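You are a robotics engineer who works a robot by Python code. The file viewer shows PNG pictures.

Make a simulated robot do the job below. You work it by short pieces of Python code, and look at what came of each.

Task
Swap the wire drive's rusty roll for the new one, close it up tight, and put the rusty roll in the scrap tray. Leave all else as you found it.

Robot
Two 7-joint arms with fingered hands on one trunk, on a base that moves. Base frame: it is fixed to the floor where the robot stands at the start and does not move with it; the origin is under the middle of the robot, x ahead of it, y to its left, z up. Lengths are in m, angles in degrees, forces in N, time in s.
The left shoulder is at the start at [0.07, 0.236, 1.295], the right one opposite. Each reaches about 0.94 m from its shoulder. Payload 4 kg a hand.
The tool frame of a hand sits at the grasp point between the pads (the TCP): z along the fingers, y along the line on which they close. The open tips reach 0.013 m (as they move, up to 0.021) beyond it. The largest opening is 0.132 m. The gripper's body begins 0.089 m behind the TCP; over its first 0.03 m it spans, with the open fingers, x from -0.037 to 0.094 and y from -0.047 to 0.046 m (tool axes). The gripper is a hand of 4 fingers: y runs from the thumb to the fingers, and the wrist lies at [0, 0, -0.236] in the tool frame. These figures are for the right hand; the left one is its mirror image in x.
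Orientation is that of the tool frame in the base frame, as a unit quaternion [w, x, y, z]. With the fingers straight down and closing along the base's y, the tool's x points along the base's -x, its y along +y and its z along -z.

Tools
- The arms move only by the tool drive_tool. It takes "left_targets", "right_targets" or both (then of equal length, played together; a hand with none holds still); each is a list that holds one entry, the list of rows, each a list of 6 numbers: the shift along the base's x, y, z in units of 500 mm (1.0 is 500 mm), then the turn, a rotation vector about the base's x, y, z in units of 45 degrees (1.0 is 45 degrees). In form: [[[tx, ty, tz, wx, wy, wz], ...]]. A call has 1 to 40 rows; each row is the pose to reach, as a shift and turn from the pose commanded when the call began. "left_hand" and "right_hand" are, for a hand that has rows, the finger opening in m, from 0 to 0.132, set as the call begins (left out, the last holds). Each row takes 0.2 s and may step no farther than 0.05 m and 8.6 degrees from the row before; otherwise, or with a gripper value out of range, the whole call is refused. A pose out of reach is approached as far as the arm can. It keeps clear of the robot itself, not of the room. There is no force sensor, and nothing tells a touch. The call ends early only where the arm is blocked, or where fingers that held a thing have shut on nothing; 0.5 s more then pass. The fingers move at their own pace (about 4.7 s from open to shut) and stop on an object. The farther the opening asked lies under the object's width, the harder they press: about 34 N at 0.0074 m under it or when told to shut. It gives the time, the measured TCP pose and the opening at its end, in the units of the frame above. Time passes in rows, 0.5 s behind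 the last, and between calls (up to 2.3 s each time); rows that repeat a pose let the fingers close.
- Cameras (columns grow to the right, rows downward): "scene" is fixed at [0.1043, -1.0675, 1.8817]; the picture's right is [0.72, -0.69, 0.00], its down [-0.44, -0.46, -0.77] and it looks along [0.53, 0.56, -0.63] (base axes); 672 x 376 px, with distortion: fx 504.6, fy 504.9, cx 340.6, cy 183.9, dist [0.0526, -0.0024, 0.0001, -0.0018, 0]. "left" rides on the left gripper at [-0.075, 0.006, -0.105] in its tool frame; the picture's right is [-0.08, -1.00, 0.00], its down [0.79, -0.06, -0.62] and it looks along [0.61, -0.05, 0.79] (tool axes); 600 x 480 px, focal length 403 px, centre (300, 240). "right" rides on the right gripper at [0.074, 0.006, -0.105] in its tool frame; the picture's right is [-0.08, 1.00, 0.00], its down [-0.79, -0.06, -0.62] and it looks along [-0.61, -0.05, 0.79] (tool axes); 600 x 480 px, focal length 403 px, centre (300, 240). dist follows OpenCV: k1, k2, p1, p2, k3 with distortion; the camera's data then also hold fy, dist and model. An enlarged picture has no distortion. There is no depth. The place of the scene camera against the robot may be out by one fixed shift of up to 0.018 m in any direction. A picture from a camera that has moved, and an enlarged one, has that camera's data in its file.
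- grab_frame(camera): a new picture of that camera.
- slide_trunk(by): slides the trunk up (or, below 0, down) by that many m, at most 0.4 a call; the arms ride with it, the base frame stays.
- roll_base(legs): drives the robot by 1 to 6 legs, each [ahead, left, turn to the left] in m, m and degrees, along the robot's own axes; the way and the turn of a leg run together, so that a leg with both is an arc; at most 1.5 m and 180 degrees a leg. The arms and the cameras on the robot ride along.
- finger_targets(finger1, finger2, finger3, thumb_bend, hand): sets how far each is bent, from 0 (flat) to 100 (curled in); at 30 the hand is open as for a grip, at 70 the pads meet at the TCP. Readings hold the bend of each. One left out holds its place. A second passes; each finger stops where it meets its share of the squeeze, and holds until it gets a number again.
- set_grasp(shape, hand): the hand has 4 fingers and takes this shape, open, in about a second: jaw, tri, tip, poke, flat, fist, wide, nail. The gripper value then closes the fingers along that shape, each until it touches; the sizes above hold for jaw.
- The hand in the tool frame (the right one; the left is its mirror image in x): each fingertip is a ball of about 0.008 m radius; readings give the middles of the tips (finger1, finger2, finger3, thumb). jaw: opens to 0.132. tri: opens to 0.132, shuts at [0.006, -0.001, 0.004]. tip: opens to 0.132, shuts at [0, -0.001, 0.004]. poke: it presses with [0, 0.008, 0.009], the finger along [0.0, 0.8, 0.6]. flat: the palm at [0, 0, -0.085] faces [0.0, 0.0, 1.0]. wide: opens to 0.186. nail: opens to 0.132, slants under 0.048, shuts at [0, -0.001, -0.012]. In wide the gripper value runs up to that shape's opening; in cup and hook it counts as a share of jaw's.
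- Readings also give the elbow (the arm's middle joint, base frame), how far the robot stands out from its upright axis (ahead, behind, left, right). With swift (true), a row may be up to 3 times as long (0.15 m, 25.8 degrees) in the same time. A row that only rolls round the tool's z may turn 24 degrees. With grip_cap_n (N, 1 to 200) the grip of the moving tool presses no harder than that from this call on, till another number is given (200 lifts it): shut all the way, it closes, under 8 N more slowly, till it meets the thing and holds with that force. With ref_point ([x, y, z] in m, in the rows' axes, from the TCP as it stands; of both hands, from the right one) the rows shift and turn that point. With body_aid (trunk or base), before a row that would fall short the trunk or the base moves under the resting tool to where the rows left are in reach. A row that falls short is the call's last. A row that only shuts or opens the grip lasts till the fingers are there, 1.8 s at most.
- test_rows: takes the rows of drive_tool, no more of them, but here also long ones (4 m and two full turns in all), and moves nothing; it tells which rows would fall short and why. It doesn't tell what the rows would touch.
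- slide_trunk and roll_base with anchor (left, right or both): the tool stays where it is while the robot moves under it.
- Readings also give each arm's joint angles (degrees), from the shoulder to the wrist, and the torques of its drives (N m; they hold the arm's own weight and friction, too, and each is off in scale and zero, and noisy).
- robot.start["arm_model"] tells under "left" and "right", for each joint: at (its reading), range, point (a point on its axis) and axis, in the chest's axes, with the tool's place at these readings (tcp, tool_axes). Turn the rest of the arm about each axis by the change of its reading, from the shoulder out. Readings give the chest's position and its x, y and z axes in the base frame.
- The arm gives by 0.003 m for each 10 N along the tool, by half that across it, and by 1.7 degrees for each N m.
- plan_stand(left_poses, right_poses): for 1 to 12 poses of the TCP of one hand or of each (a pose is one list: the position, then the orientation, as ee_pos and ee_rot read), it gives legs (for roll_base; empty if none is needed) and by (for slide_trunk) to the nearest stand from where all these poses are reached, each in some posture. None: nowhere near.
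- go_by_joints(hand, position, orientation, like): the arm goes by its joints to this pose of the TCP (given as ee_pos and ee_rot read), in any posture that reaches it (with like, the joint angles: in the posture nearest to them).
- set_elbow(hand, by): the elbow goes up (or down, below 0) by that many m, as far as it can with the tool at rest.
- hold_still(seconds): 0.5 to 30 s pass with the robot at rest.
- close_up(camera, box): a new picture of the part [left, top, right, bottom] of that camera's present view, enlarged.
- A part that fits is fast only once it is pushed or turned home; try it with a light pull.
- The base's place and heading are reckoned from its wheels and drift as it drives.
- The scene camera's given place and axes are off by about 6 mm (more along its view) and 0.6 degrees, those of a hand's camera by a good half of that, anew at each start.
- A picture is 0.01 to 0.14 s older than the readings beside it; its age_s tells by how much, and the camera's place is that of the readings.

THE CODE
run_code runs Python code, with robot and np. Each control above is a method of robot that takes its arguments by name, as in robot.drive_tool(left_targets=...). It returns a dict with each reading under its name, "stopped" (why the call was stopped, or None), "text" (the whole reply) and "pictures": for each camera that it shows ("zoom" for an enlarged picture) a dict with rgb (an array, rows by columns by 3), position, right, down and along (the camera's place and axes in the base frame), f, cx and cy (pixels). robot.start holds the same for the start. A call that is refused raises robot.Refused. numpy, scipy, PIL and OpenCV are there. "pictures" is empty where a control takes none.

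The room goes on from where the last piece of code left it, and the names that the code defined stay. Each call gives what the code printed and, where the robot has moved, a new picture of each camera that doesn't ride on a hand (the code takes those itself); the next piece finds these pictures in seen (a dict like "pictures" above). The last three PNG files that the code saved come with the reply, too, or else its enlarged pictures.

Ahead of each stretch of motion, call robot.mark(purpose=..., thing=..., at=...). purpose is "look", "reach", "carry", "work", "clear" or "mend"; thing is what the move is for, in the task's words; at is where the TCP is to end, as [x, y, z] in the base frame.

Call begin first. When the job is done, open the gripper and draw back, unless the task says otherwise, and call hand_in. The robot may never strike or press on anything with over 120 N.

Request:
begin()

```text
The code runs in /workdir/runs/start0.
time: 0.0
left_ee_pos: [0.557, -0.0595, 1.1338]
left_ee_rot: [0.0, -0.001, 1.0, 0.001]
left_finger_gap: 0.1317
left_shape: jaw
left_bend: [30.0, 30.0, 30.0, 30.0]
left_fingertips: [[-0.0235, 0.0744, 0.0043], [0.0001, 0.0739, 0.0042], [0.0225, 0.0739, 0.0046], [0.0003, -0.0753, 0.0046]]
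left_joint angles: [125.2, -6.2, -118.4, 73.0, -69.5, 42.5, -102.0]
left_joint torques: [15.61, 7.2, 7.55, -7.11, -0.18, -0.02, 0.31]
left_elbow: [0.3588, 0.1694, 1.4795]
right_ee_pos: [0.4161, -0.5287, 1.1815]
right_ee_rot: [0.0, 0.0, 1.0, 0.001]
right_finger_gap: 0.1318
right_shape: jaw
right_bend: [30.0, 30.0, 30.0, 30.0]
right_fingertips: [[0.0225, 0.0739, 0.0051], [-0.0002, 0.0735, 0.0055], [-0.0229, 0.0743, 0.0049], [0.0, -0.075, 0.0041]]
right_joint angles: [131.2, -4.4, 99.7, 101.9, 74.3, 38.7, 80.5]
right_joint torques: [15.07, -5.09, -6.99, -4.51, 0.03, 0.14, 0.09]
right_elbow: [0.3344, -0.2387, 1.5207]
trunk travel left (down, up): [-0.774, 0.166]
robot x, y, heading: [-0.0032, -0.0037, -0.1]
stands out: [0.657, 0.288, 0.297, 0.615]
chest position: [0.0056, -0.0019, 1.2951]
chest axes: [[1.0, 0.0, -0.0037], [0.0, 1.0, 0.0015], [0.0037, -0.0015, 1.0]]
at 0 s; pictures: scene
```

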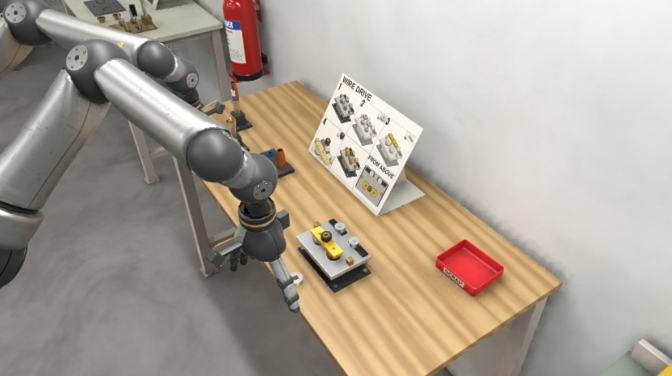

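```python
from PIL import Image
def save(p,name):
    Image.fromarray(p['rgb']).save(name)
r=robot.close_up(camera="scene",box=[300,65,430,220]); p=r['pictures']['zoom']; print(p['rgb'].shape); save(p,'a.png')
r=robot.close_up(camera="scene",box=[280,205,390,300]); p=r['pictures']['zoom']; save(p,'b.png')
r=robot.close_up(camera="scene",box=[190,70,320,200]); p=r['pictures']['zoom']; save(p,'c.png')
print({k:v for k,v in p.items() if k!='rgb'})
print(robot.start.keys())
print(robot.start['arm_model'])
```

```text
(378, 672, 3)
{'position': array([ 0.1043, -1.0675,  1.8817]), 'right': array([ 0.7237, -0.6902,  0.    ]), 'down': array([-0.4377, -0.459 , -0.7731]), 'along': array([ 0.5336,  0.5595, -0.6342]), 'f': 1469.5, 'cx': 583.7, 'cy': 330.6, 'age_s': 0.121}
dict_keys(['stopped', 'text', 'time', 'left_ee_pos', 'left_ee_rot', 'left_finger_gap', 'left_shape', 'left_bend', 'left_fingertips', 'left_joint angles', 'left_joint torques', 'left_elbow', 'right_ee_pos', 'right_ee_rot', 'right_finger_gap', 'right_shape', 'right_bend', 'right_fingertips', 'right_joint angles', 'right_joint torques', 'right_elbow', 'trunk travel left (down, up)', 'robot x, y, heading', 'stands out', 'chest position', 'chest axes', 'pictures', 'arm_model'])
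{'left': {'at': [125.23, -6.15, -118.4, 73.01, -69.54, 42.53, -101.97], 'range': [[-66.0, 170.0], [-23.0, 147.0], [-147.0, 147.0], [2.0, 144.0], [-84.0, 84.0], [-115.0, 115.0], [-172.0, 172.0]], 'point': [[0.0652, 0.1642, 0.0003], [0.0652, 0.2374, 0.0002], [0.1496, 0.2263, 0.0603], [0.3528, 0.173, 0.1867], [0.495, -0.0654, 0.1371], [0.5472, -0.0545, 0.0796], [0.5476, -0.0546, 0.0246]], 'axis': [[0.0, -1.0, 0.0015], [-0.5799, 0.0012, 0.8147], [-0.81, 0.1063, -0.5767], [0.5516, 0.4719, -0.6878], [-0.7165, -0.154, -0.6804], [-0.2072, 0.9783, -0.0032], [-0.0064, 0.0019, 1.0]], 'slides': [False, False, False, False, False, False, False], 'tcp': [0.5488, -0.0549, -0.1568], 'tool_axes': [[-1.0, 0.0001, -0.0064], [0.0001, 1.0, -0.0019], [0.0064, -0.0019, -1.0]]}, 'right': {'at': [131.23, -4.38, 99.68, 101.93, 74.3, 38.66, 80.54], 'range': [[-66.0, 170.0], [-23.0, 147.0], [-147.0, 147.0], [2.0, 144.0], [-84.0, 84.0], [-115.0, 115.0], [-172.0, 172.0]], 'point': [[0.0652, -0.1604, 0.0008], [0.0652, -0.2336, 0.0009], [0.1431, -0.2255, 0.0696], [0.3301, -0.2376, 0.2277], [0.3569, -0.5155, 0.1888], [0.4056, -0.5237, 0.1278], [0.406, -0.5238, 0.0728]], 'axis': [[0.0, -1.0, 0.0015], [0.6619, -0.0011, -0.7496], [0.7474, 0.0773, 0.6598], [0.6428, 0.1666, -0.7477], [0.766, -0.1275, 0.6301], [0.1646, 0.9864, -0.0005], [0.0067, -0.0016, -1.0]], 'slides': [False, False, False, False, False, False, False], 'tcp': [0.4072, -0.5241, -0.1085], 'tool_axes': [[-1.0, 0.0002, -0.0067], [0.0002, 1.0, -0.0016], [0.0067, -0.0016, -1.0]]}}
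at 0 s; pictures: a.png, b.png, c.png
```

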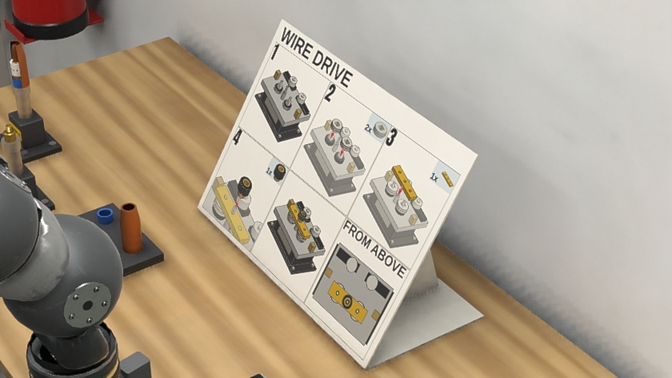

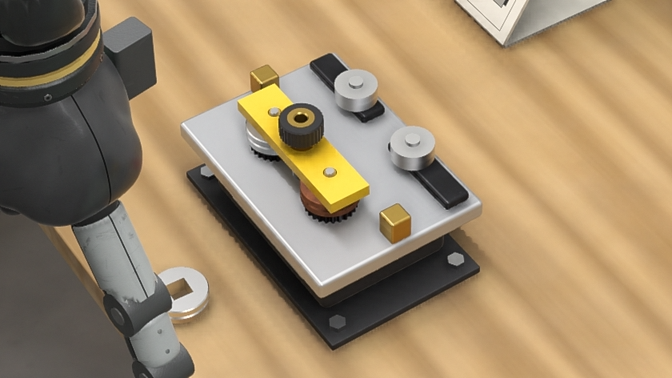

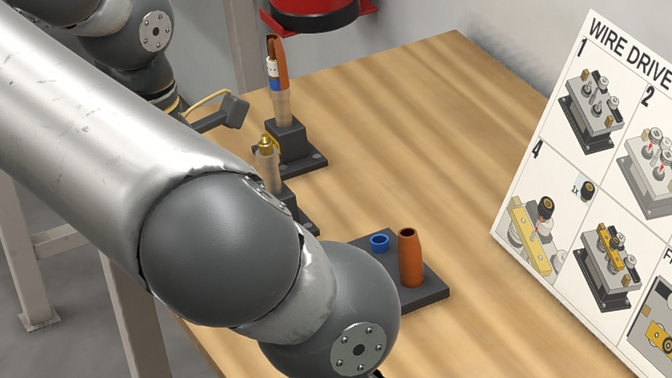

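```python
def up(p,name,s=2):
    im=Image.fromarray(p['rgb']); im.resize((im.width*s,im.height*s),Image.LANCZOS).save(name)
ims=[]
for box in ([325,80,385,130],[345,105,420,165],[305,120,370,180],[345,150,405,210]):
    r=robot.close_up(camera="scene",box=box); ims.append(r['pictures']['zoom']['rgb'])
print([i.shape for i in ims])
Image.fromarray(np.vstack([np.hstack(ims[:2]),np.hstack(ims[2:])])).save('a.png')
r=robot.grab_frame(camera="right"); pr=r['pictures']['right']; save(pr,'b.png'); print({k:v for k,v in pr.items() if k!='rgb'})
r=robot.grab_frame(camera="left"); pl=r['pictures']['left']; save(pl,'c.png'); print({k:v for k,v in pl.items() if k!='rgb'})
```

```text
[(378, 672, 3), (378, 672, 3), (378, 672, 3), (378, 672, 3)]
{'position': array([ 0.3418, -0.5209,  1.2861]), 'right': array([0.0772, 0.997 , 0.0019]), 'down': array([ 0.7857, -0.062 ,  0.6156]), 'along': array([ 0.6139, -0.046 , -0.7881]), 'f': 403.0, 'cx': 300.0, 'cy': 240.0, 'age_s': 0.109}
{'position': array([ 0.6307, -0.0539,  1.2386]), 'right': array([ 7.75e-02, -9.97e-01,  3.00e-04]), 'down': array([-0.7846, -0.0609,  0.617 ]), 'along': array([-0.6151, -0.0481, -0.7869]), 'f': 403.0, 'cx': 300.0, 'cy': 240.0, 'age_s': 0.119}
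at 0 s; pictures: a.png, b.png, c.png
```

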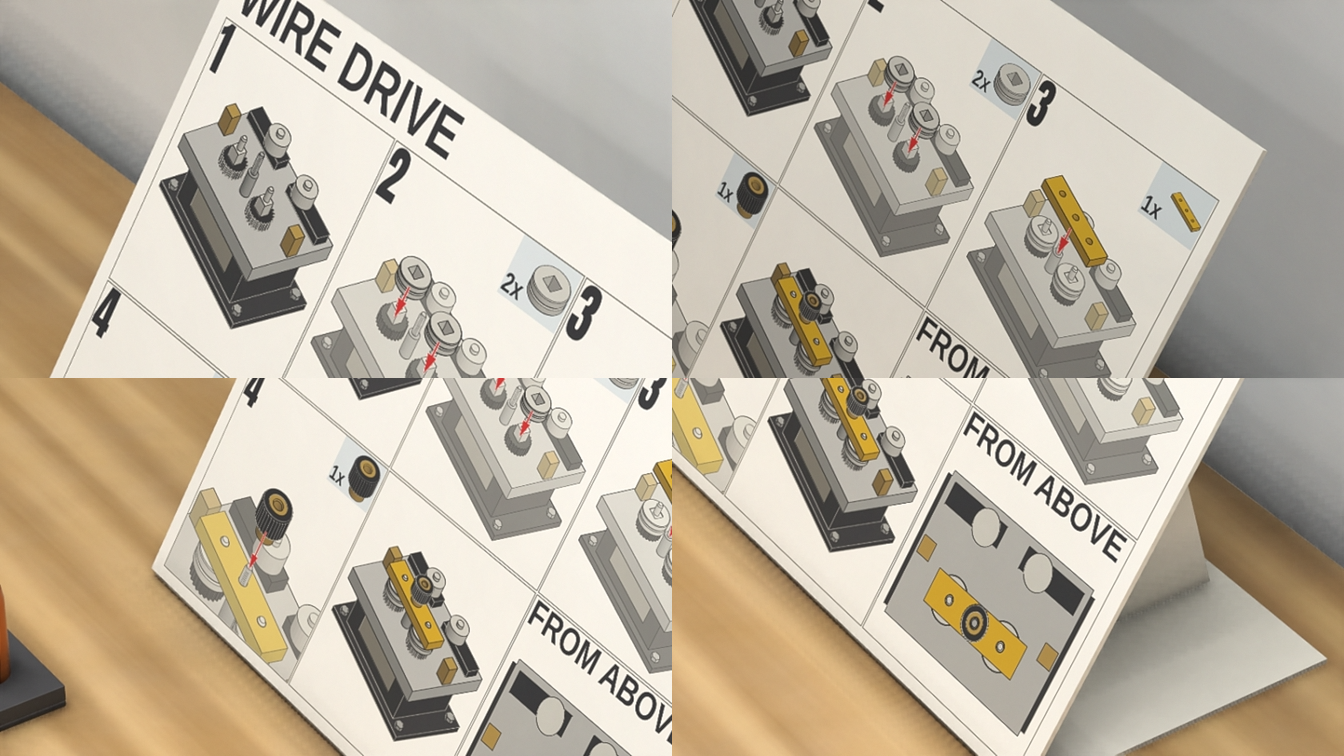

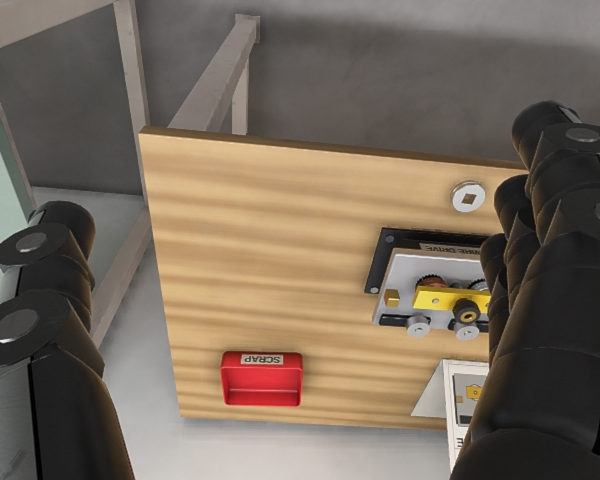

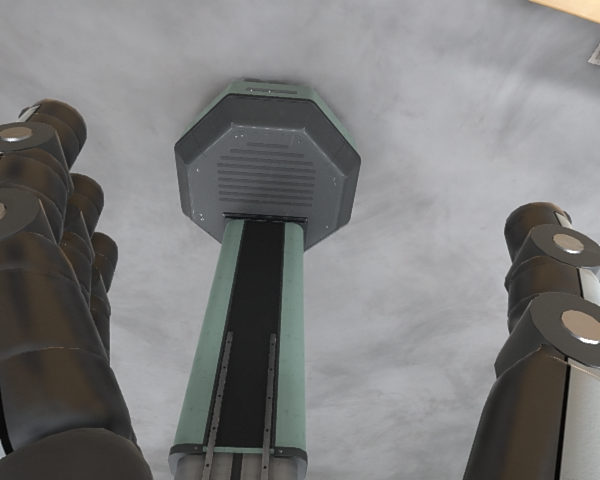

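```python
def zoom(cam,box,name=None):
    p=robot.close_up(camera=cam,box=box)['pictures']['zoom']
    if name: save(p,name)
    return p
def ray(p,u,v):
    d=p['along']+p['right']*(u-p['cx'])/p['f']+p['down']*(v-p['cy'])/p['f']
    return np.array(p['position']),d/np.linalg.norm(d)
def tri(*rays):
    A=np.zeros((3,3));b=np.zeros(3)
    for o,d in rays:
        M=np.eye(3)-np.outer(d,d);A+=M;b+=M@o
    x=np.linalg.solve(A,b)
    return x,[float(np.linalg.norm(np.cross(x-o,d))) for o,d in rays]
def onz(p,u,v,z):
    o,d=ray(p,u,v);return o+d*(z-o[2])/d[2]
def proj(p,X):
    d=np.array(X)-p['position'];z=d@p['along']
    return np.stack([p['cx']+p['f']*(d@p['right'])/z,p['cy']+p['f']*(d@p['down'])/z],-1)
zs1=zoom('scene',[300,215,375,275],'a.png')
zr1=zoom('right',[380,240,500,345],'b.png')
zr2=zoom('right',[430,165,510,230],'c.png')
zs2=zoom('scene',[270,255,330,300])
for z in (zs1,zr1,zr2,zs2): print(z['rgb'].shape,z['f'],z['cx'],z['cy'])
```

```text
(378, 672, 3) 3185.7 355.3 -196.3
(480, 600, 3) 1842.5 -340.0 0.0
(480, 600, 3) 2976.3 -955.4 553.8
(378, 672, 3) 4249.4 676.7 -597.1
at 0 s; pictures: a.png, b.png, c.png
```

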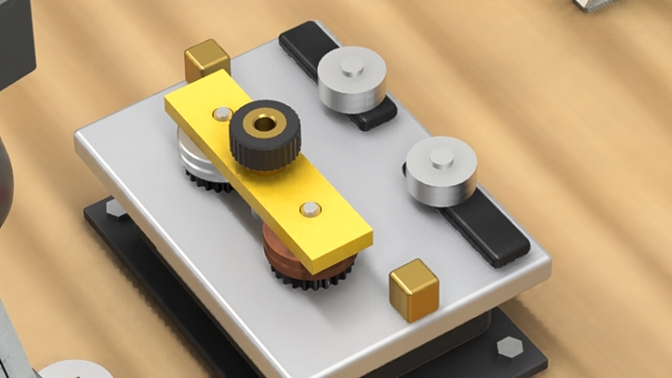

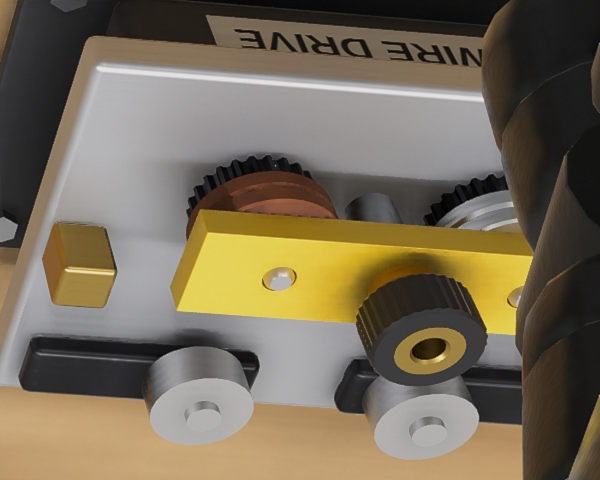

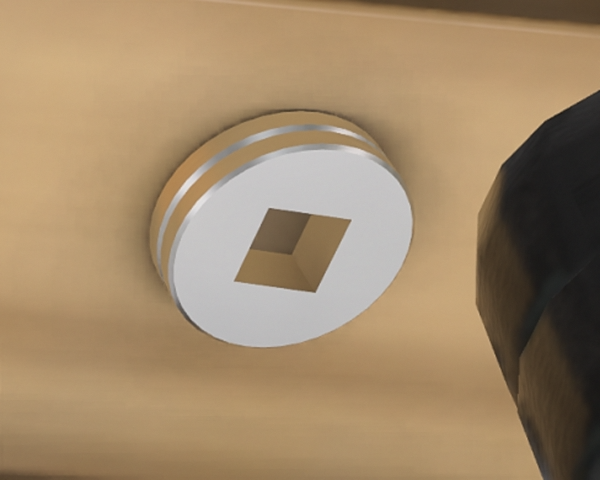

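```python
np.set_printoptions(precision=4,suppress=True)
pairs={'knobtop':((265,123),(429,350)),'pinR':((311,208),(281,281)),'idlerR':((442,156),(203,419)),'idlerL':((352,66),(429,434)),
'bar_nearR':((313,263),(206,232)),'bar_farR':((373,231),(177,309)),'brassR':((414,274),(85,287)),}
for k,(a,b) in pairs.items():
    print(k,*tri(ray(zs1,*a),ray(zr1,*b)))
save(zs2,'a.png')
zs3=zoom('scene',[425,230,515,305],'b.png')
zr3=zoom('right',[200,330,320,425],'c.png')
```

```text
knobtop [ 0.7288 -0.3535  0.9484] [0.012593166090086087, 0.012593166090086176]
pinR [ 0.7287 -0.3837  0.9203] [0.012069902938353848, 0.012069902938353978]
idlerR [ 0.7901 -0.3987  0.9185] [0.011909133393220505, 0.011909133393220599]
idlerL [ 0.7956 -0.3347  0.924 ] [0.013226667441193062, 0.013226667441192913]
bar_nearR [ 0.7116 -0.4045  0.916 ] [0.011843473651412193, 0.011843473651412011]
bar_farR [ 0.7392 -0.4107  0.9192] [0.011725992298348772, 0.011725992298348866]
brassR [ 0.7423 -0.433   0.9068] [0.010570634153001102, 0.010570634153001171]
at 0 s; pictures: a.png, b.png, c.png
```

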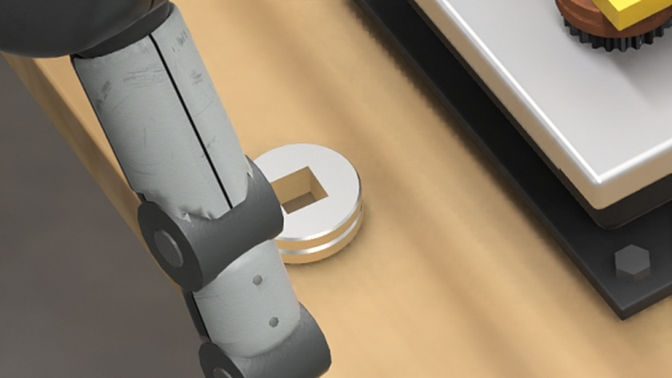

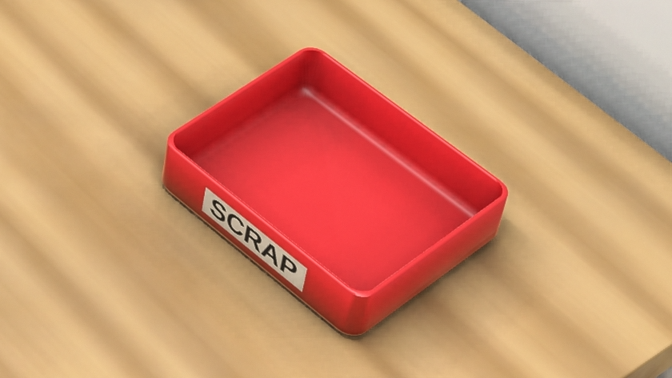

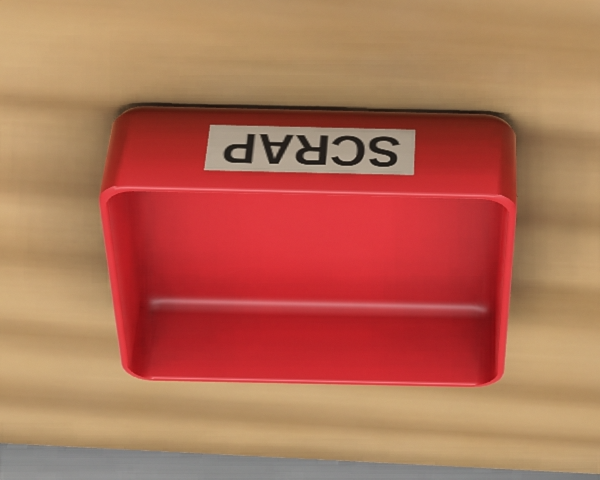

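```python
from scipy.spatial.transform import Rotation as Rot
from PIL import ImageDraw
def q2R(q): return Rot.from_quat([q[1],q[2],q[3],q[0]]).as_matrix()
def R2q(R):
    q=Rot.from_matrix(R).as_quat(); return [float(q[3]),float(q[0]),float(q[1]),float(q[2])]
s=robot.start
def tipsW(s,h='right'):
    return np.array(s[h+'_ee_pos'])+np.array(s[h+'_fingertips'])@q2R(s[h+'_ee_rot']).T
def mark(p,pts,name,rad=None,s=2):
    im=Image.fromarray(p['rgb']);im=im.resize((im.width*s,im.height*s),Image.LANCZOS);d=ImageDraw.Draw(im)
    for X in pts:
        u,v=(proj(p,X))*s
        r=3 if rad is None else s*rad*p['f']/((np.array(X)-p['position'])@p['along'])
        d.ellipse([u-r,v-r,u+r,v+r],outline=(0,255,0))
    im.save(name)
zh=zoom('scene',[195,215,325,320])
mark(zh,tipsW(s),'a.png',0.008)
mark(pr,tipsW(s),'b.png',0.008)
up(robot.grab_frame(camera='scene')['pictures']['scene'],'c.png')
```

```text
at 0 s; pictures: a.png, b.png, c.png
```

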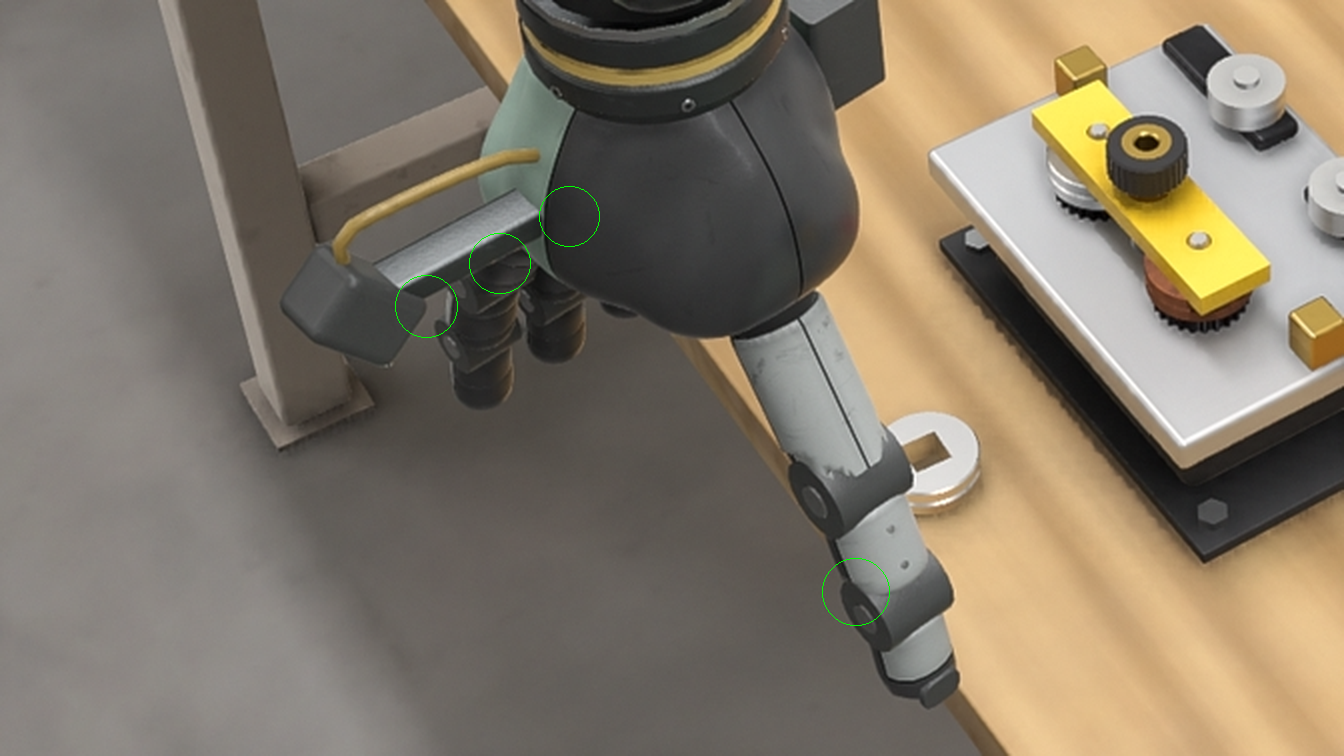

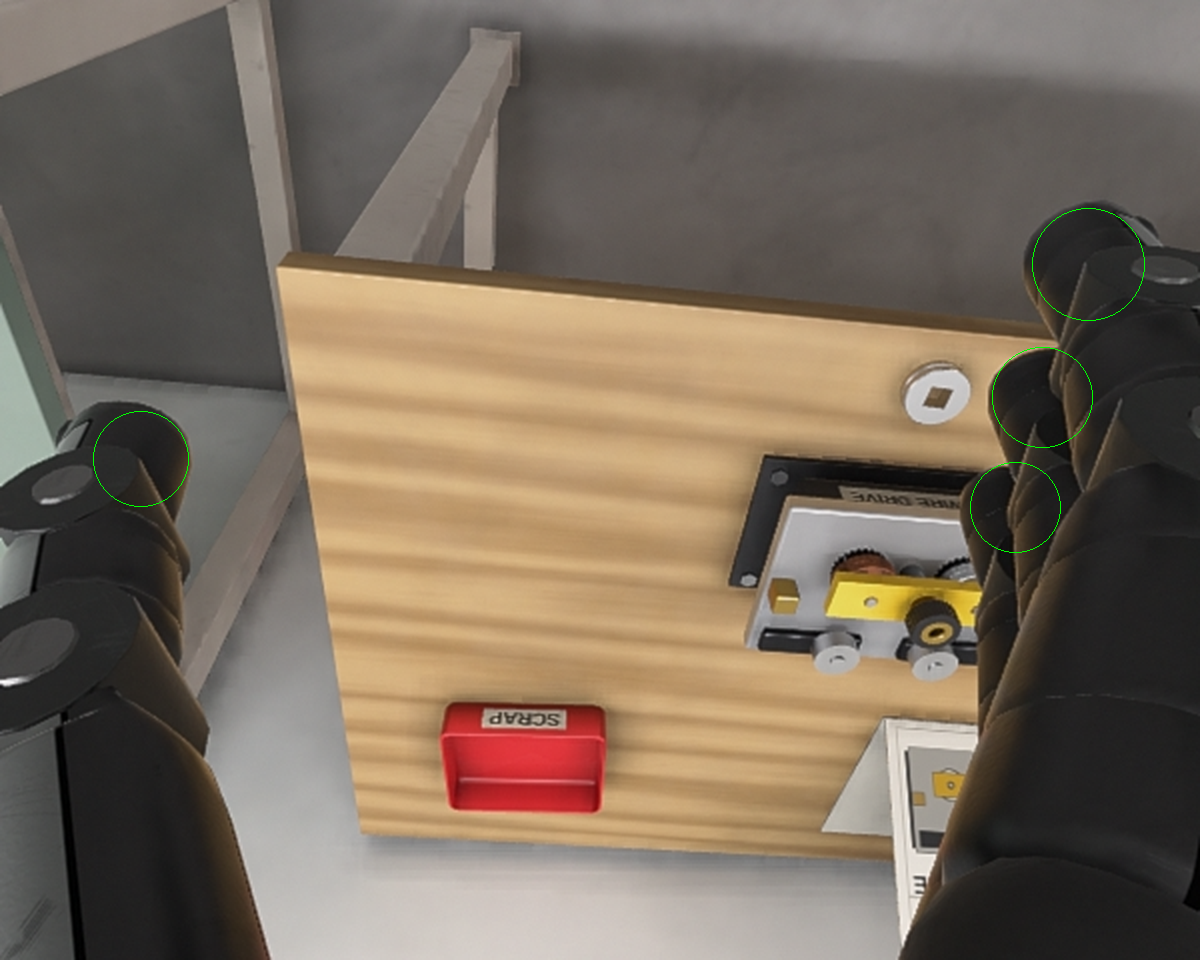

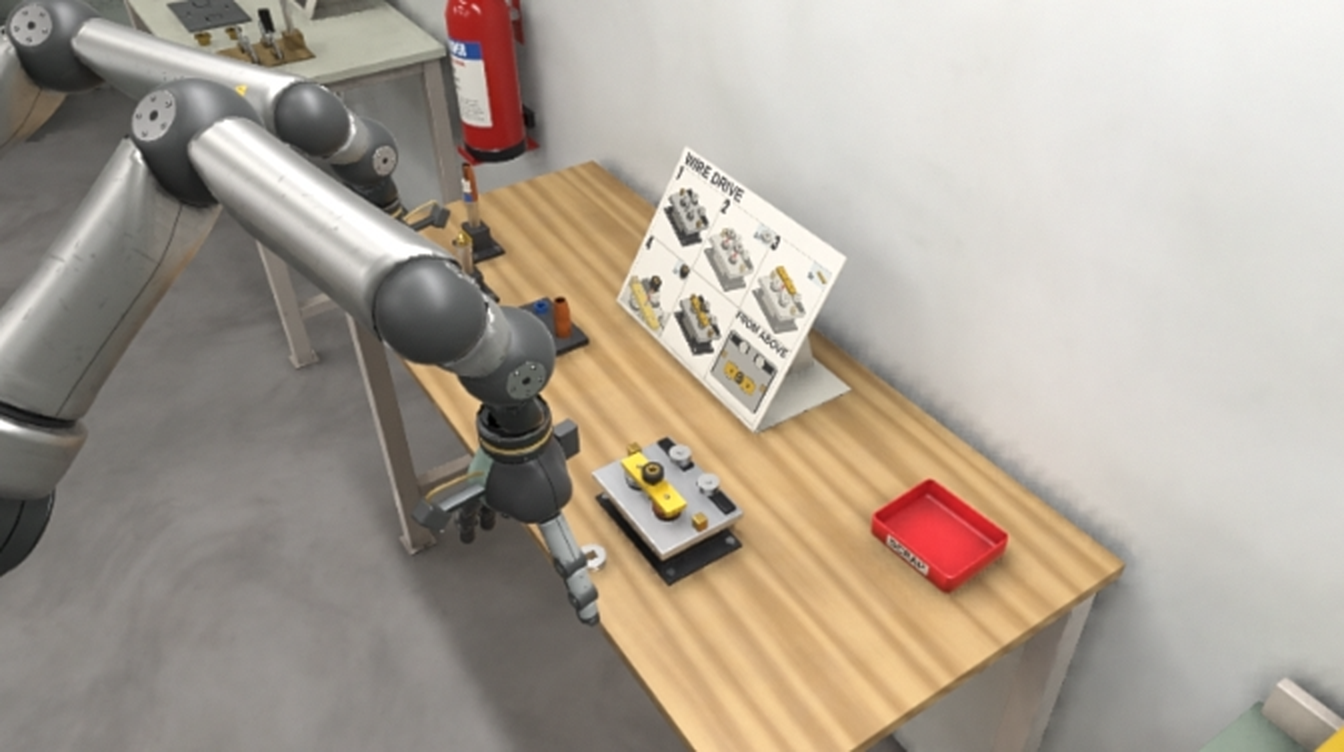

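```python
from scipy.optimize import least_squares
def corr(p,x):
    R=Rot.from_rotvec(x[3:6]).as_matrix();q=dict(p);q['position']=p['position']+x[:3]
    for k in('right','down','along'):q[k]=R@p[k]
    return q
T=tipsW(s); obs=[(0,(482,376)),(1,(556,331)),(3,(920,668))]
extra={'newroll':(zs2,(297,189),zr2,(293,250)),'trayNR':(zs3,(362,294),zr3,(104,192)),'trayFR':(zs3,(506,190),zr3,(127,375)),'trayFL':(zs3,(310,48),zr3,(499,381)),'trayNL':(zs3,(169,139),zr3,(512,200))}
allp={k:(zs1,a,zr1,b) for k,(a,b) in pairs.items()};allp.update(extra)
def res(x):
    r=[]
    for i,uv in obs:
        o,d=ray(corr(zh,x),uv[0]/2,uv[1]/2); r+=list(np.cross(T[i]-o,d)/0.001)
    for k,(p1,a,p2,b) in allp.items():
        o1,d1=ray(corr(p1,x),*a);o2,d2=ray(p2,*b);n=np.cross(d1,d2);r.append((o1-o2)@n/np.linalg.norm(n)/0.006)
    return np.r_[r,x[:3]/0.015,x[3:]/0.01]
SC=least_squares(res,np.zeros(6)).x;print(SC)
for k,(p1,a,p2,b) in allp.items(): print(k,*tri(ray(corr(p1,SC),*a),ray(p2,*b)))
ps=robot.grab_frame(camera='scene')['pictures']['scene']
print('far right corner',tri(ray(corr(ps,SC),562,283),ray(pr,180,416)))
for zt in (0.82,):
    print('edge',onz(pr,139,133,zt),onz(pr,520,170,zt))
    for n,uv in dict(cardL=(309,151),cardR=(378,215),holder=(294,170),torch=(240,127),farleft=(297,80)).items(): print(n,onz(corr(ps,SC),*uv,zt))
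print('legs',onz(corr(ps,SC),208,271,0),onz(pr,247,27,0))
```

```text
[-0.0013  0.016   0.0013  0.0098 -0.0027  0.0011]
knobtop [ 0.708  -0.3563  0.9769] [0.0006002016032929439, 0.0006002016032928117]
pinR [ 0.7038 -0.3876  0.9547] [0.0008541779098072039, 0.0008541779098072001]
idlerR [ 0.7663 -0.3994  0.9485] [0.00040766519862583646, 0.0004076651986259357]
idlerL [ 0.7754 -0.3359  0.9503] [0.0007692025948350773, 0.000769202594835135]
bar_nearR [ 0.6854 -0.4085  0.9531] [0.001223154861464362, 0.0012231548614642716]
bar_farR [ 0.714  -0.4129  0.9532] [0.0008528334667628167, 0.0008528334667627802]
brassR [ 0.716  -0.4345  0.9426] [0.00020421968588791683, 0.00020421968588788886]
newroll [ 0.6128 -0.3396  0.8766] [0.0015184377369507759, 0.0015184377369507408]
trayNR [ 0.8958 -0.6911  0.8999] [0.0011245960095949855, 0.0011245960095947135]
trayFR [ 1.0028 -0.7037  0.9018] [0.001506460243881072, 0.0015064602438809934]
trayFL [ 1.0181 -0.5728  0.9   ] [7.91867623298649e-05, 7.918676232984648e-05]
trayNL [ 0.9121 -0.5603  0.8978] [7.590828363512054e-05, 7.59082836353419e-05]
far right corner (array([ 1.1043, -0.8229,  0.8617]), [1.804932917227987e-05, 1.804932917227919e-05])
edge [ 0.5251 -0.7303  0.82  ] [ 0.6127 -0.2555  0.82  ]
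cardL [1.058  0.1272 0.82  ]
cardR [ 0.9864 -0.2847  0.82  ]
holder [0.9453 0.0765 0.82  ]
torch [0.9701 0.4383 0.82  ]
farleft [1.3828 0.5866 0.82  ]
legs [0.7695 0.6062 0.    ] [ 0.5594 -0.6876  0.    ]
at 0 s; pictures: none, as the robot has not moved
```

```python
def Ryaw(a): return Rot.from_euler('z',a,degrees=True).as_matrix()@np.diag([-1.,1,-1])
def pose(p,a): return list(map(float,p))+R2q(Ryaw(a))
for B in ([0.24,-0.27,0],[0.21,-0.27,0],[0.24,-0.3,0]):
    B=np.array(B)
    L=[pose(np.array(p)-B,a) for p,a in [((0.708,-0.356,0.97),-60),((0.708,-0.356,0.97),120),((0.708,-0.356,0.95),-8),((0.70,-0.16,0.88),0),((0.70,-0.10,1.03),0)]]
    Rr=[pose(np.array(p)-B,a) for p,a in [((0.704,-0.388,0.94),-8),((0.613,-0.34,0.875),-8),((0.95,-0.63,0.885),-8),((0.95,-0.63,0.98),-8)]]
    r=robot.plan_stand(left_poses=L,right_poses=Rr);print(B,r['text'])
for n,uv in dict(cardL=(309,151),cardR=(378,215),holder=(294,170),torch=(240,127)).items(): print(n,onz(corr(ps,SC),*uv,0.862))
```

```text
[ 0.24 -0.27  0.  ] legs: [[0.075, -0.075, 0.0]]
by: -0.1
[ 0.21 -0.27  0.  ] legs: [[0.15, 0.0, 0.0]]
by: 0.0
[ 0.24 -0.3   0.  ] legs: [[0.075, -0.075, 0.0]]
by: -0.1
cardL [1.0202 0.0807 0.862 ]
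cardR [ 0.9515 -0.315   0.862 ]
holder [0.9121 0.032  0.862 ]
torch [0.9359 0.3794 0.862 ]
at 0 s; pictures: scene
```

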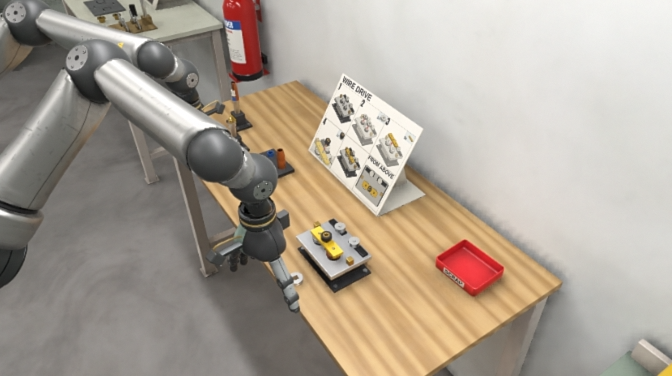

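```python
AM=robot.start['arm_model']
def fk(h,q):
    m=AM[h];R=np.eye(3);t=np.zeros(3);pts=[]
    for i in range(7):
        a=np.array(m['axis'][i]);a=a/np.linalg.norm(a);p=np.array(m['point'][i])
        pts.append(R@p+t)
        Ri=Rot.from_rotvec(a*np.radians(q[i]-m['at'][i])).as_matrix()
        t=R@(p-Ri@p)+t;R=R@Ri
    return R@np.array(m['tcp'])+t,R@np.array(m['tool_axes']).T,np.array(pts)
def ik(h,P,Rm,q0):
    q0=np.array(q0,float)
    def f(q):
        p,R,_=fk(h,q);return np.r_[(p-P)*1000,Rot.from_matrix(R@Rm.T).as_rotvec()*300,(q-q0)[:6]*0.01]
    r=least_squares(f,q0);return r.x,np.linalg.norm(r.fun[:6])
def Rlean(a,l,ldir=0): # fingers lean by l deg toward heading ldir
    ax=np.array([np.sin(np.radians(ldir)),-np.cos(np.radians(ldir)),0])
    return Rot.from_rotvec(ax*np.radians(l)).as_matrix()@Ryaw(a)
for B in ([0.24,-0.27,0],):
    B=np.array(B);C=B+[0.005,0,1.295]
    for p,a in [((0.708,-0.356,0.97),0),((0.70,-0.16,0.88),0),((0.70,-0.10,1.03),0)]:
        print('L',p,*ik('left',np.array(p)-C,Ryaw(a),AM['left']['at']))
    for p,a,l in [((0.704,-0.388,0.94),-8,0),((0.613,-0.34,0.875),-8,0),((0.95,-0.63,0.885),-8,20)]:
        print('R',p,*ik('right',np.array(p)-C,Rlean(a,l),AM['right']['at']))
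    L=[pose(np.array(p)-B,a) for p,a in [((0.708,-0.356,0.97),-60),((0.708,-0.356,0.97),120),((0.708,-0.356,0.95),-8),((0.70,-0.16,0.88),0),((0.70,-0.10,1.03),0)]]
    Rr=[pose(np.array(p)-B,a) for p,a in [((0.704,-0.388,0.94),-8),((0.613,-0.34,0.875),-8)]]+[list(map(float,np.array([0.95,-0.63,0.885])-B))+R2q(Rlean(-8,15))]
    print(robot.plan_stand(left_poses=L,right_poses=Rr)['text'])
```

```text
L (0.708, -0.356, 0.97) [ 112.0952   -7.7765 -119.8391   90.7057  -56.8312   21.7122  -80.9963] 0.001253321261318861
L (0.7, -0.16, 0.88) [ 106.7538   17.6292 -132.9375  109.4135  -49.7383    3.843   -93.0902] 0.002479647848076375
L (0.7, -0.1, 1.03) [ 126.1354   31.5553 -128.2013  119.4988  -60.4041   18.3025  -97.6372] 0.002442158657549507
R (0.704, -0.388, 0.94) [114.0409 -58.5335 130.6441 111.9252  67.3831   4.3253 138.1926] 0.0022112922024764116
R (0.613, -0.34, 0.875) [108.0045 -75.4855 133.373  120.3596  65.3765  -8.747  146.747 ] 0.003217874128235689
R (0.95, -0.63, 0.885) [ 95.2775 -10.9626 126.6549  67.2889  48.5003   0.59   126.6872] 0.0014459661629471863
legs: [[0.075, 0.0, 0.0]]
by: 0.0
at 0 s; pictures: scene
```

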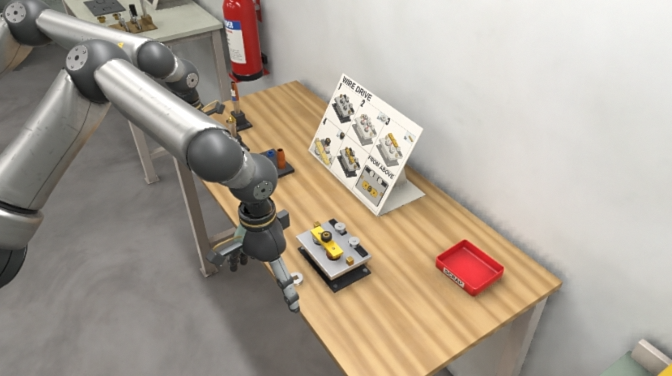

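```python
def ik(h,P,Rm,q0):
    rg=np.array(AM[h]['range']);q0=np.clip(np.array(q0,float),rg[:,0]+5.1,rg[:,1]-5.1)
    def f(q):
        p,R,_=fk(h,q);return np.r_[(p-P)*1000,Rot.from_matrix(R@Rm.T).as_rotvec()*300,(q-q0)[:6]*0.01]
    r=least_squares(f,q0,bounds=(rg[:,0]+5,rg[:,1]-5));return r.x,np.linalg.norm(r.fun[:6])
C=np.array([0.255,-0.27,1.295]);ok=True
for p,a,l in [((0.704,-0.388,0.94),-8,0),((0.613,-0.34,0.875),-8,0),((0.613,-0.34,1.0),-8,0),((0.95,-0.63,0.885),-8,20)]:
    q,e=ik('right',np.array(p)-C,Rlean(a,l),AM['right']['at']);print(q,e);ok&=e<0.5
if ok:
    robot.mark(purpose="reach",thing="wire drive",at=[0.807,-0.33,1.134])
    S=robot.roll_base(legs=[[0.25,-0.27,0]]);print(S['text'])
    pl=robot.grab_frame(camera='left')['pictures']['left'];up(pl,'a.png')
    pr1=robot.grab_frame(camera='right')['pictures']['right'];save(pr1,'b.png')
```

```text
[115.4199 -18.     142.     103.7736  63.3756  16.2891 113.0164] 144.38685630391916
[106.6557 -18.     142.     133.6755  68.2038 -15.2271  80.2901] 181.11968281697648
[131.0524 -18.     142.     139.      62.5472   7.0844  86.3625] 180.5792237391489
[ 95.9497 -11.9891 126.719   70.4855  48.5372  -0.7996 125.273 ] 0.0014115448720840697
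at 0 s; pictures: none, as the robot has not moved
```

```python
import time
# analytic swivel sampling for margins
def setup(h):
    m=AM[h];P=np.array(m['point']);return P[1],np.linalg.norm(P[3]-P[1]),np.linalg.norm(P[5]-P[3])
print(setup('left'),setup('right'))
def rodr(a,t):
    K=np.array([[0,-a[2],a[1]],[a[2],0,-a[0]],[-a[1],a[0],0]]);return np.eye(3)+np.sin(t)*K+(1-np.cos(t))*K@K
MM={h:(np.array(AM[h]['axis'])/np.linalg.norm(AM[h]['axis'],axis=1)[:,None],np.array(AM[h]['point']),np.array(AM[h]['at']),np.array(AM[h]['tcp']),np.array(AM[h]['tool_axes']).T,np.array(AM[h]['range'])) for h in('left','right')}
def fkj(h,q):
    A,P,at,tcp,TA,rg=MM[h];R=np.eye(3);t=np.zeros(3);pts=[];axs=[]
    for i in range(7):
        pts.append(R@P[i]+t);axs.append(R@A[i]);Ri=rodr(A[i],np.radians(q[i]-at[i]));t=R@(P[i]-Ri@P[i])+t;R=R@Ri
    p=R@tcp+t;pts=np.array(pts);axs=np.array(axs)
    return p,R@TA,np.vstack([np.cross(axs,p-pts).T,axs.T]),pts
def best(h,P,Rm,q0=None):
    q=np.array(AM[h]['at'] if q0 is None else q0,float);rg=MM[h][5]
    for it in range(45):
        p,R,J,_=fkj(h,q);e=np.r_[P-p,Rot.from_matrix(Rm@R.T).as_rotvec()]
        Jp=J.T@np.linalg.inv(J@J.T+1e-5*np.eye(6));dq=np.degrees(Jp@e)
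        if it<40:
            w=np.exp(-np.stack([q-rg[:,0],rg[:,1]-q])/4);w[:,6]=0;g=(w[0]-w[1])/w.sum();dq+=(np.eye(7)-Jp@J)@g*8
        q+=dq*min(1,15/np.abs(dq).max())
    mg=np.minimum(q-rg[:,0],rg[:,1]-q)[:6];mg[3]=min(mg[3],q[3]-25)
    return (mg.min() if np.linalg.norm(e)<2e-3 else -99),q
def evalstand(bx,by,hd,dz,verbose=False):
    Rb=Rot.from_euler('z',hd,degrees=True).as_matrix();C=np.array([bx,by,1.295+dz]);out=[]
    for h,p,Rm in [('left',(0.708,-0.356,0.95),Ryaw(0)),('left',(0.708,-0.356,1.02),Ryaw(0)),('right',(0.704,-0.388,0.94),Ryaw(-8)),('right',(0.613,-0.34,0.872),Ryaw(-8)),('right',(0.613,-0.34,0.99),Ryaw(-8)),('right',(0.945,-0.62,0.88),Rlean(-8,25,-25))]:
        m,q=best(h,Rb.T@(np.array(p)-C),Rb.T@Rm);out.append(m)
        if verbose:print(h,p,q.round(0))
    return np.array(out)
t0=time.time();rs=[]
for bx in (0.15,0.2,0.25,0.3,0.35):
  for by in (0,-0.06,-0.12,-0.18,-0.24):
    for hd in (-10,0,10,20):
      for dz in (-0.1,0.0,0.1):
        o=evalstand(bx,by,hd,dz);rs.append((o.min(),bx,by,hd,dz,o))
rs.sort(key=lambda r:-r[0])
for r in rs[:12]:print(r)
print(time.time()-t0)
```

```text
(array([0.0652, 0.2374, 0.0002]), np.float64(0.3487740959417715), np.float64(0.31783332109770995)) (array([ 0.0652, -0.2336,  0.0009]), np.float64(0.3487495519710384), np.float64(0.3123034902142466))
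(np.float64(-10.058552659517858), 0.35, -0.06, -10, 0.1, array([ -7.5976,  -5.9483,  -3.3769,  -8.5787, -10.0586,  18.4726]))
(np.float64(-10.13924806112248), 0.3, -0.06, -10, 0.1, array([ -9.9307,  -7.1146,  -3.0601,  -8.3781, -10.1392,  14.4062]))
(np.float64(-10.273671424250843), 0.25, -0.06, -10, -0.1, array([ -8.7047,  -9.0298,  -3.2769, -10.2737,  -9.9203,  19.8039]))
(np.float64(-10.314431640544456), 0.25, -0.06, -10, 0.0, array([-10.    ,  -8.8083,  -3.1664,  -9.4735, -10.3144,   6.3902]))
(np.float64(-10.605929407180213), 0.35, -0.06, -10, 0.0, array([ -5.4846,  -4.6451,  -4.0291,  -9.8983, -10.6059,  16.2175]))
(np.float64(-10.705902571838806), 0.25, -0.12, 0, -0.1, array([ -9.6606,  -9.7659,  -2.4348, -10.7059, -10.5097,  19.4639]))
(np.float64(-10.711157253913711), 0.3, -0.06, -10, -0.1, array([ -5.4413,  -5.8444,  -4.0534, -10.7112, -10.5966,  17.1259]))
(np.float64(-10.77227787919449), 0.3, -0.06, -10, 0.0, array([ -6.4274,  -5.5519,  -3.9075,  -9.9502, -10.7723,  18.5829]))
(np.float64(-11.022573093733719), 0.25, -0.12, 0, 0.0, array([-11.0226,  -9.8481,  -2.2726,  -9.9641, -10.766 ,  20.6418]))
(np.float64(-11.684968020380126), 0.3, -0.12, 0, 0.1, array([ -9.7471,  -7.7519,  -2.6572,  -9.8084, -11.685 ,  19.8808]))
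(np.float64(-11.769294139475264), 0.25, -0.18, 10, -0.1, array([-10.6601, -10.3373,  -1.4387, -11.7214, -11.7693,  20.6289]))
(np.float64(-12.194130006506569), 0.25, -0.18, 10, 0.0, array([-12.1941, -10.9759,  -1.2256, -10.8489, -11.7882,  21.0892]))
17.830466508865356
at 0 s; pictures: none, as the robot has not moved
```

```python
p0=np.array(s['right_ee_pos'])
for tgt in ([0.45,-0.12,1.1],[0.45,-0.12,0.94],[0.36,-0.07,0.9],[0.5,-0.35,1.1]):
    d=(np.array(tgt)-p0)/0.5
    print(tgt,robot.test_rows(right_targets=[[list(map(float,d))+[0,0,0]]])['text'])
C=np.array([0.255,-0.27,1.295])
for p,Rm in [((0.704,-0.388,0.94),Ryaw(-8)),((0.613,-0.34,0.875),Ryaw(-8)),((0.613,-0.34,1.0),Ryaw(-8)),((0.945,-0.62,0.885),Rlean(-8,20)),((0.67,-0.65,1.12),Ryaw(-8))]:
    print(p,best('right',np.array(p)-C,Rm,[112,10,-120,90,-57,21,-80]),best('right',np.array(p)-C,Rm,[20,10,-10,90,0,-90,0]))
for q in ([0,0,0,90,0,0,0],[0,0,0,90,0,-90,0],[0,0,0,90,0,90,0],[0,0,0,90,80,90,0],[0,0,0,90,-80,90,0],[0,80,-80,90,0,90,0]):
    p,R,pts=fk('right',q);print(q,p,R[:,2],R[:,1],pts[3])
```

```text
[0.45, -0.12, 1.1] right hand would fall short: row 1 (row 1: the arm would meet the robot's body; short by 0.207 m and 0.0 degrees; another posture of the arm reaches the last pose; with body_aid the robot looks for a place from which the rows are in reach)
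right fingertips at the last pose, as now bent (base frame): [[0.426, -0.044, 1.096], [0.449, -0.044, 1.096], [0.472, -0.044, 1.096], [0.448, -0.193, 1.097]]
[0.45, -0.12, 0.94] right hand would fall short: row 1 (row 1: the arm would meet the robot's body; short by 0.248 m and 0.0 degrees; another posture of the arm reaches the last pose; with body_aid the robot looks for a place from which the rows are in reach)
right fingertips at the last pose, as now bent (base frame): [[0.426, -0.044, 0.936], [0.449, -0.044, 0.936], [0.472, -0.044, 0.936], [0.448, -0.193, 0.937]]
[0.36, -0.07, 0.9] right hand would fall short: row 1 (row 1: the arm would meet the robot's body; short by 0.303 m and 0.0 degrees; another posture of the arm reaches the last pose; with body_aid the robot looks for a place from which the rows are in reach)
right fingertips at the last pose, as now bent (base frame): [[0.336, 0.006, 0.896], [0.359, 0.006, 0.896], [0.382, 0.006, 0.896], [0.358, -0.143, 0.897]]
[0.5, -0.35, 1.1] every row is in reach
right fingertips at the last pose, as now bent (base frame): [[0.476, -0.274, 1.096], [0.499, -0.274, 1.096], [0.522, -0.274, 1.096], [0.498, -0.423, 1.097]]
(0.704, -0.388, 0.94) (np.float64(23.52955799207045), array([ 109.2608,   25.1566, -123.3046,  114.7757,  -60.4704,    6.1311,
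         94.0306])) (np.float64(-16.2779537644914), array([  10.9033,  -10.6857,   -9.747 ,  117.6951,  -12.7142, -131.278 ,
        -60.6414]))
(0.613, -0.34, 0.875) (np.float64(21.51848614093518), array([  98.861 ,   16.6466, -122.5406,  122.4815,  -59.8038,   -7.9078,
        109.1687])) (np.float64(-7.372521989301134), array([  -5.9283,   -6.0352,  -22.0812,  124.6522,  -14.3766, -122.3725,
        -48.223 ]))
(0.613, -0.34, 1.0) (np.float64(12.90066135695551), array([ 117.5836,   19.8186, -115.8263,  131.0993,  -61.3353,    9.8125,
        115.8099])) (np.float64(-29.75415751982078), array([   6.1976,  -14.0677,  -22.4998,  132.6556,  -12.6666, -144.7542,
        -50.2843]))
(0.945, -0.62, 0.885) (np.float64(32.56193211950645), array([  88.7111,   43.1273, -111.2953,   71.9948,  -51.4381,   -4.1775,
         38.401 ])) (np.float64(26.873612860138635), array([ 34.8697,   7.1093,  19.8875,  72.1943, -50.4886, -88.1264,
       -52.5362]))
(0.67, -0.65, 1.12) (np.float64(1.6417822781963878), array([ 153.3419,   61.5701, -143.5771,  120.1362,  -82.3582,   25.1102,
         54.9589])) (np.float64(-45.13394897677213), array([  36.376 ,    4.5261,   25.6135,  124.4645,  -12.2307, -160.1339,
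       -101.2147]))
[0, 0, 0, 90, 0, 0, 0] [ 0.6929 -0.2342 -0.3755] [ 1.     -0.0002  0.0037] [-0.0037  0.0016  1.    ] [ 0.0979 -0.2341 -0.3463]
[0, 0, 0, 90, 0, -90, 0] [ 0.4574 -0.2345 -0.6127] [ 0.0037 -0.0016 -1.    ] [ 1.     -0.0001  0.0037] [ 0.0979 -0.2341 -0.3463]
[0, 0, 0, 90, 0, 90, 0] [ 0.4558 -0.2337 -0.14  ] [-0.0037  0.0016  1.    ] [-1.      0.0002 -0.0037] [ 0.0979 -0.2341 -0.3463]
[0, 0, 0, 90, 80, 90, 0] [ 0.3909 -0.3111 -0.1402] [-0.0037  0.0016  1.    ] [-0.1734  0.9848 -0.0023] [ 0.0979 -0.2341 -0.3463]
[0, 0, 0, 90, -80, 90, 0] [ 0.3908 -0.1565 -0.1404] [-0.0036  0.0015  1.    ] [-0.1739 -0.9848  0.0009] [ 0.0979 -0.2341 -0.3463]
[0, 80, -80, 90, 0, 90, 0] [ 0.1343 -0.3078 -0.4018] [-0.0006  0.9851  0.1721] [-0.1775 -0.1695  0.9694] [ 0.0709 -0.5704 -0.0894]
at 0 s; pictures: scene
```

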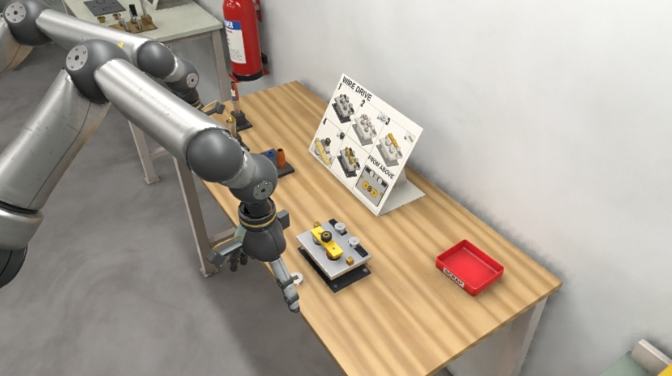

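```python
P=np.array([0.48,-0.38,1.10])
m,q=best('right',P-np.array([0.005,0,1.295]),Ryaw(82),[112,10,-120,90,-57,21,0]);print(m,q)
robot.mark(purpose="reach",thing="wire drive",at=list(map(float,P)))
try:
    S=robot.go_by_joints(hand='right',position=list(map(float,P)),orientation=R2q(Ryaw(82)),like=list(map(float,q)));print(S['text'])
except robot.Refused as e: print('refused',e)
```

```text
6.199325484382442 [ 141.1576   55.2138 -139.3306  108.2745  -77.8007   24.0044  -38.5067]
refused it found no way there; nothing moved
at 0 s; pictures: scene
```

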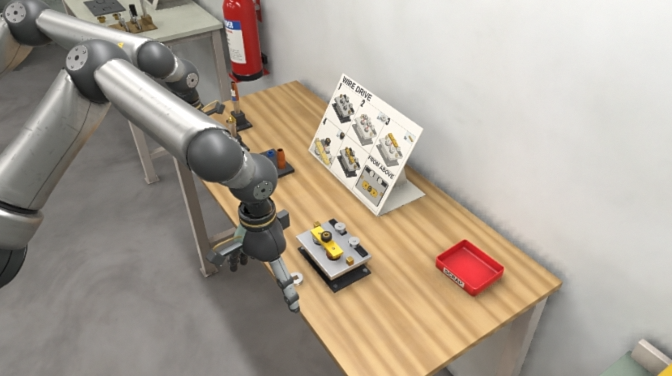

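```python
def dev(h,qa,qb,n=15):
    Ps=np.array([fkj(h,qa+(qb-qa)*t)[0] for t in np.linspace(0,1,n)]);a,b=Ps[0],Ps[-1];d=b-a
    t=np.clip((Ps-a)@d/(d@d),0,1);return np.linalg.norm(Ps-a-t[:,None]*d,axis=1).max(),min(a[2],b[2])-Ps[:,2].min(),Ps
qa=np.array(AM['right']['at'])
qg=np.array([122,30,-125,115,-66,12,-5.])
print(fkj('right',qg)[:2])
for qb in ([141,55,-139,108,-78,24,-38],[60,15,-40,90,-40,-90,0],[60,30,-60,90,-50,-80,0],[70,40,-80,90,-60,-60,0],[50,10,0,90,0,-100,0],[80,40,-100,90,-60,-30,0],[45,25,-35,90,-35,-95,0]):
    qb=np.array(qb,float);p,R,_,pts=fkj('right',qb);d=dev('right',qa,qb);d2=dev('right',qb,qg)
    print(qb,p+[0,0,1.295],R[:,2],R[:,0],np.round(d[:2],3),np.round(d2[:2],3))
```

```text
(array([ 0.4928, -0.1763, -0.2694]), array([[-0.0922, -0.9917,  0.09  ],
       [-0.9936,  0.0857, -0.0734],
       [ 0.0651, -0.0962, -0.9933]]))
[ 141.   55. -139.  108.  -78.   24.  -38.] [ 0.4766 -0.3798  1.1015] [ 0.0018 -0.0025 -1.    ] [-0.1487 -0.9889  0.0022] [0.935 0.   ] [0.02 0.  ]
[ 60.  15. -40.  90. -40. -90.   0.] [ 0.7684 -0.1249  1.1838] [ 0.8383 -0.2596 -0.4795] [-0.4502  0.1666 -0.8773] [0.662 0.   ] [0.225 0.   ]
[ 60.  30. -60.  90. -50. -80.   0.] [ 0.7476 -0.2088  1.0376] [ 0.7815 -0.3519 -0.5152] [-0.6152 -0.2972 -0.7302] [0.718 0.   ] [0.166 0.005]
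[ 70.  40. -80.  90. -60. -60.   0.] [ 0.715  -0.2773  0.9596] [ 0.689  -0.3115 -0.6544] [-0.681  -0.5874 -0.4374] [0.793 0.   ] [0.104 0.   ]
[  50.   10.    0.   90.    0. -100.    0.] [ 0.7512 -0.3399  1.1788] [ 0.6341 -0.1722 -0.7538] [ 0.1336  0.9846 -0.1126] [0.454 0.   ] [0.49 0.  ]
[  80.   40. -100.   90.  -60.  -30.    0.] [ 0.6416 -0.2444  0.8716] [ 0.4268 -0.0958 -0.8993] [-0.6534 -0.7201 -0.2335] [0.852 0.   ] [0.054 0.   ]
[ 45.  25. -35.  90. -35. -95.   0.] [ 0.7238 -0.2823  1.0296] [ 0.5952 -0.4963 -0.6321] [-0.5593  0.3089 -0.7693] [0.588 0.   ] [0.288 0.003]
at 0 s; pictures: none, as the robot has not moved
```

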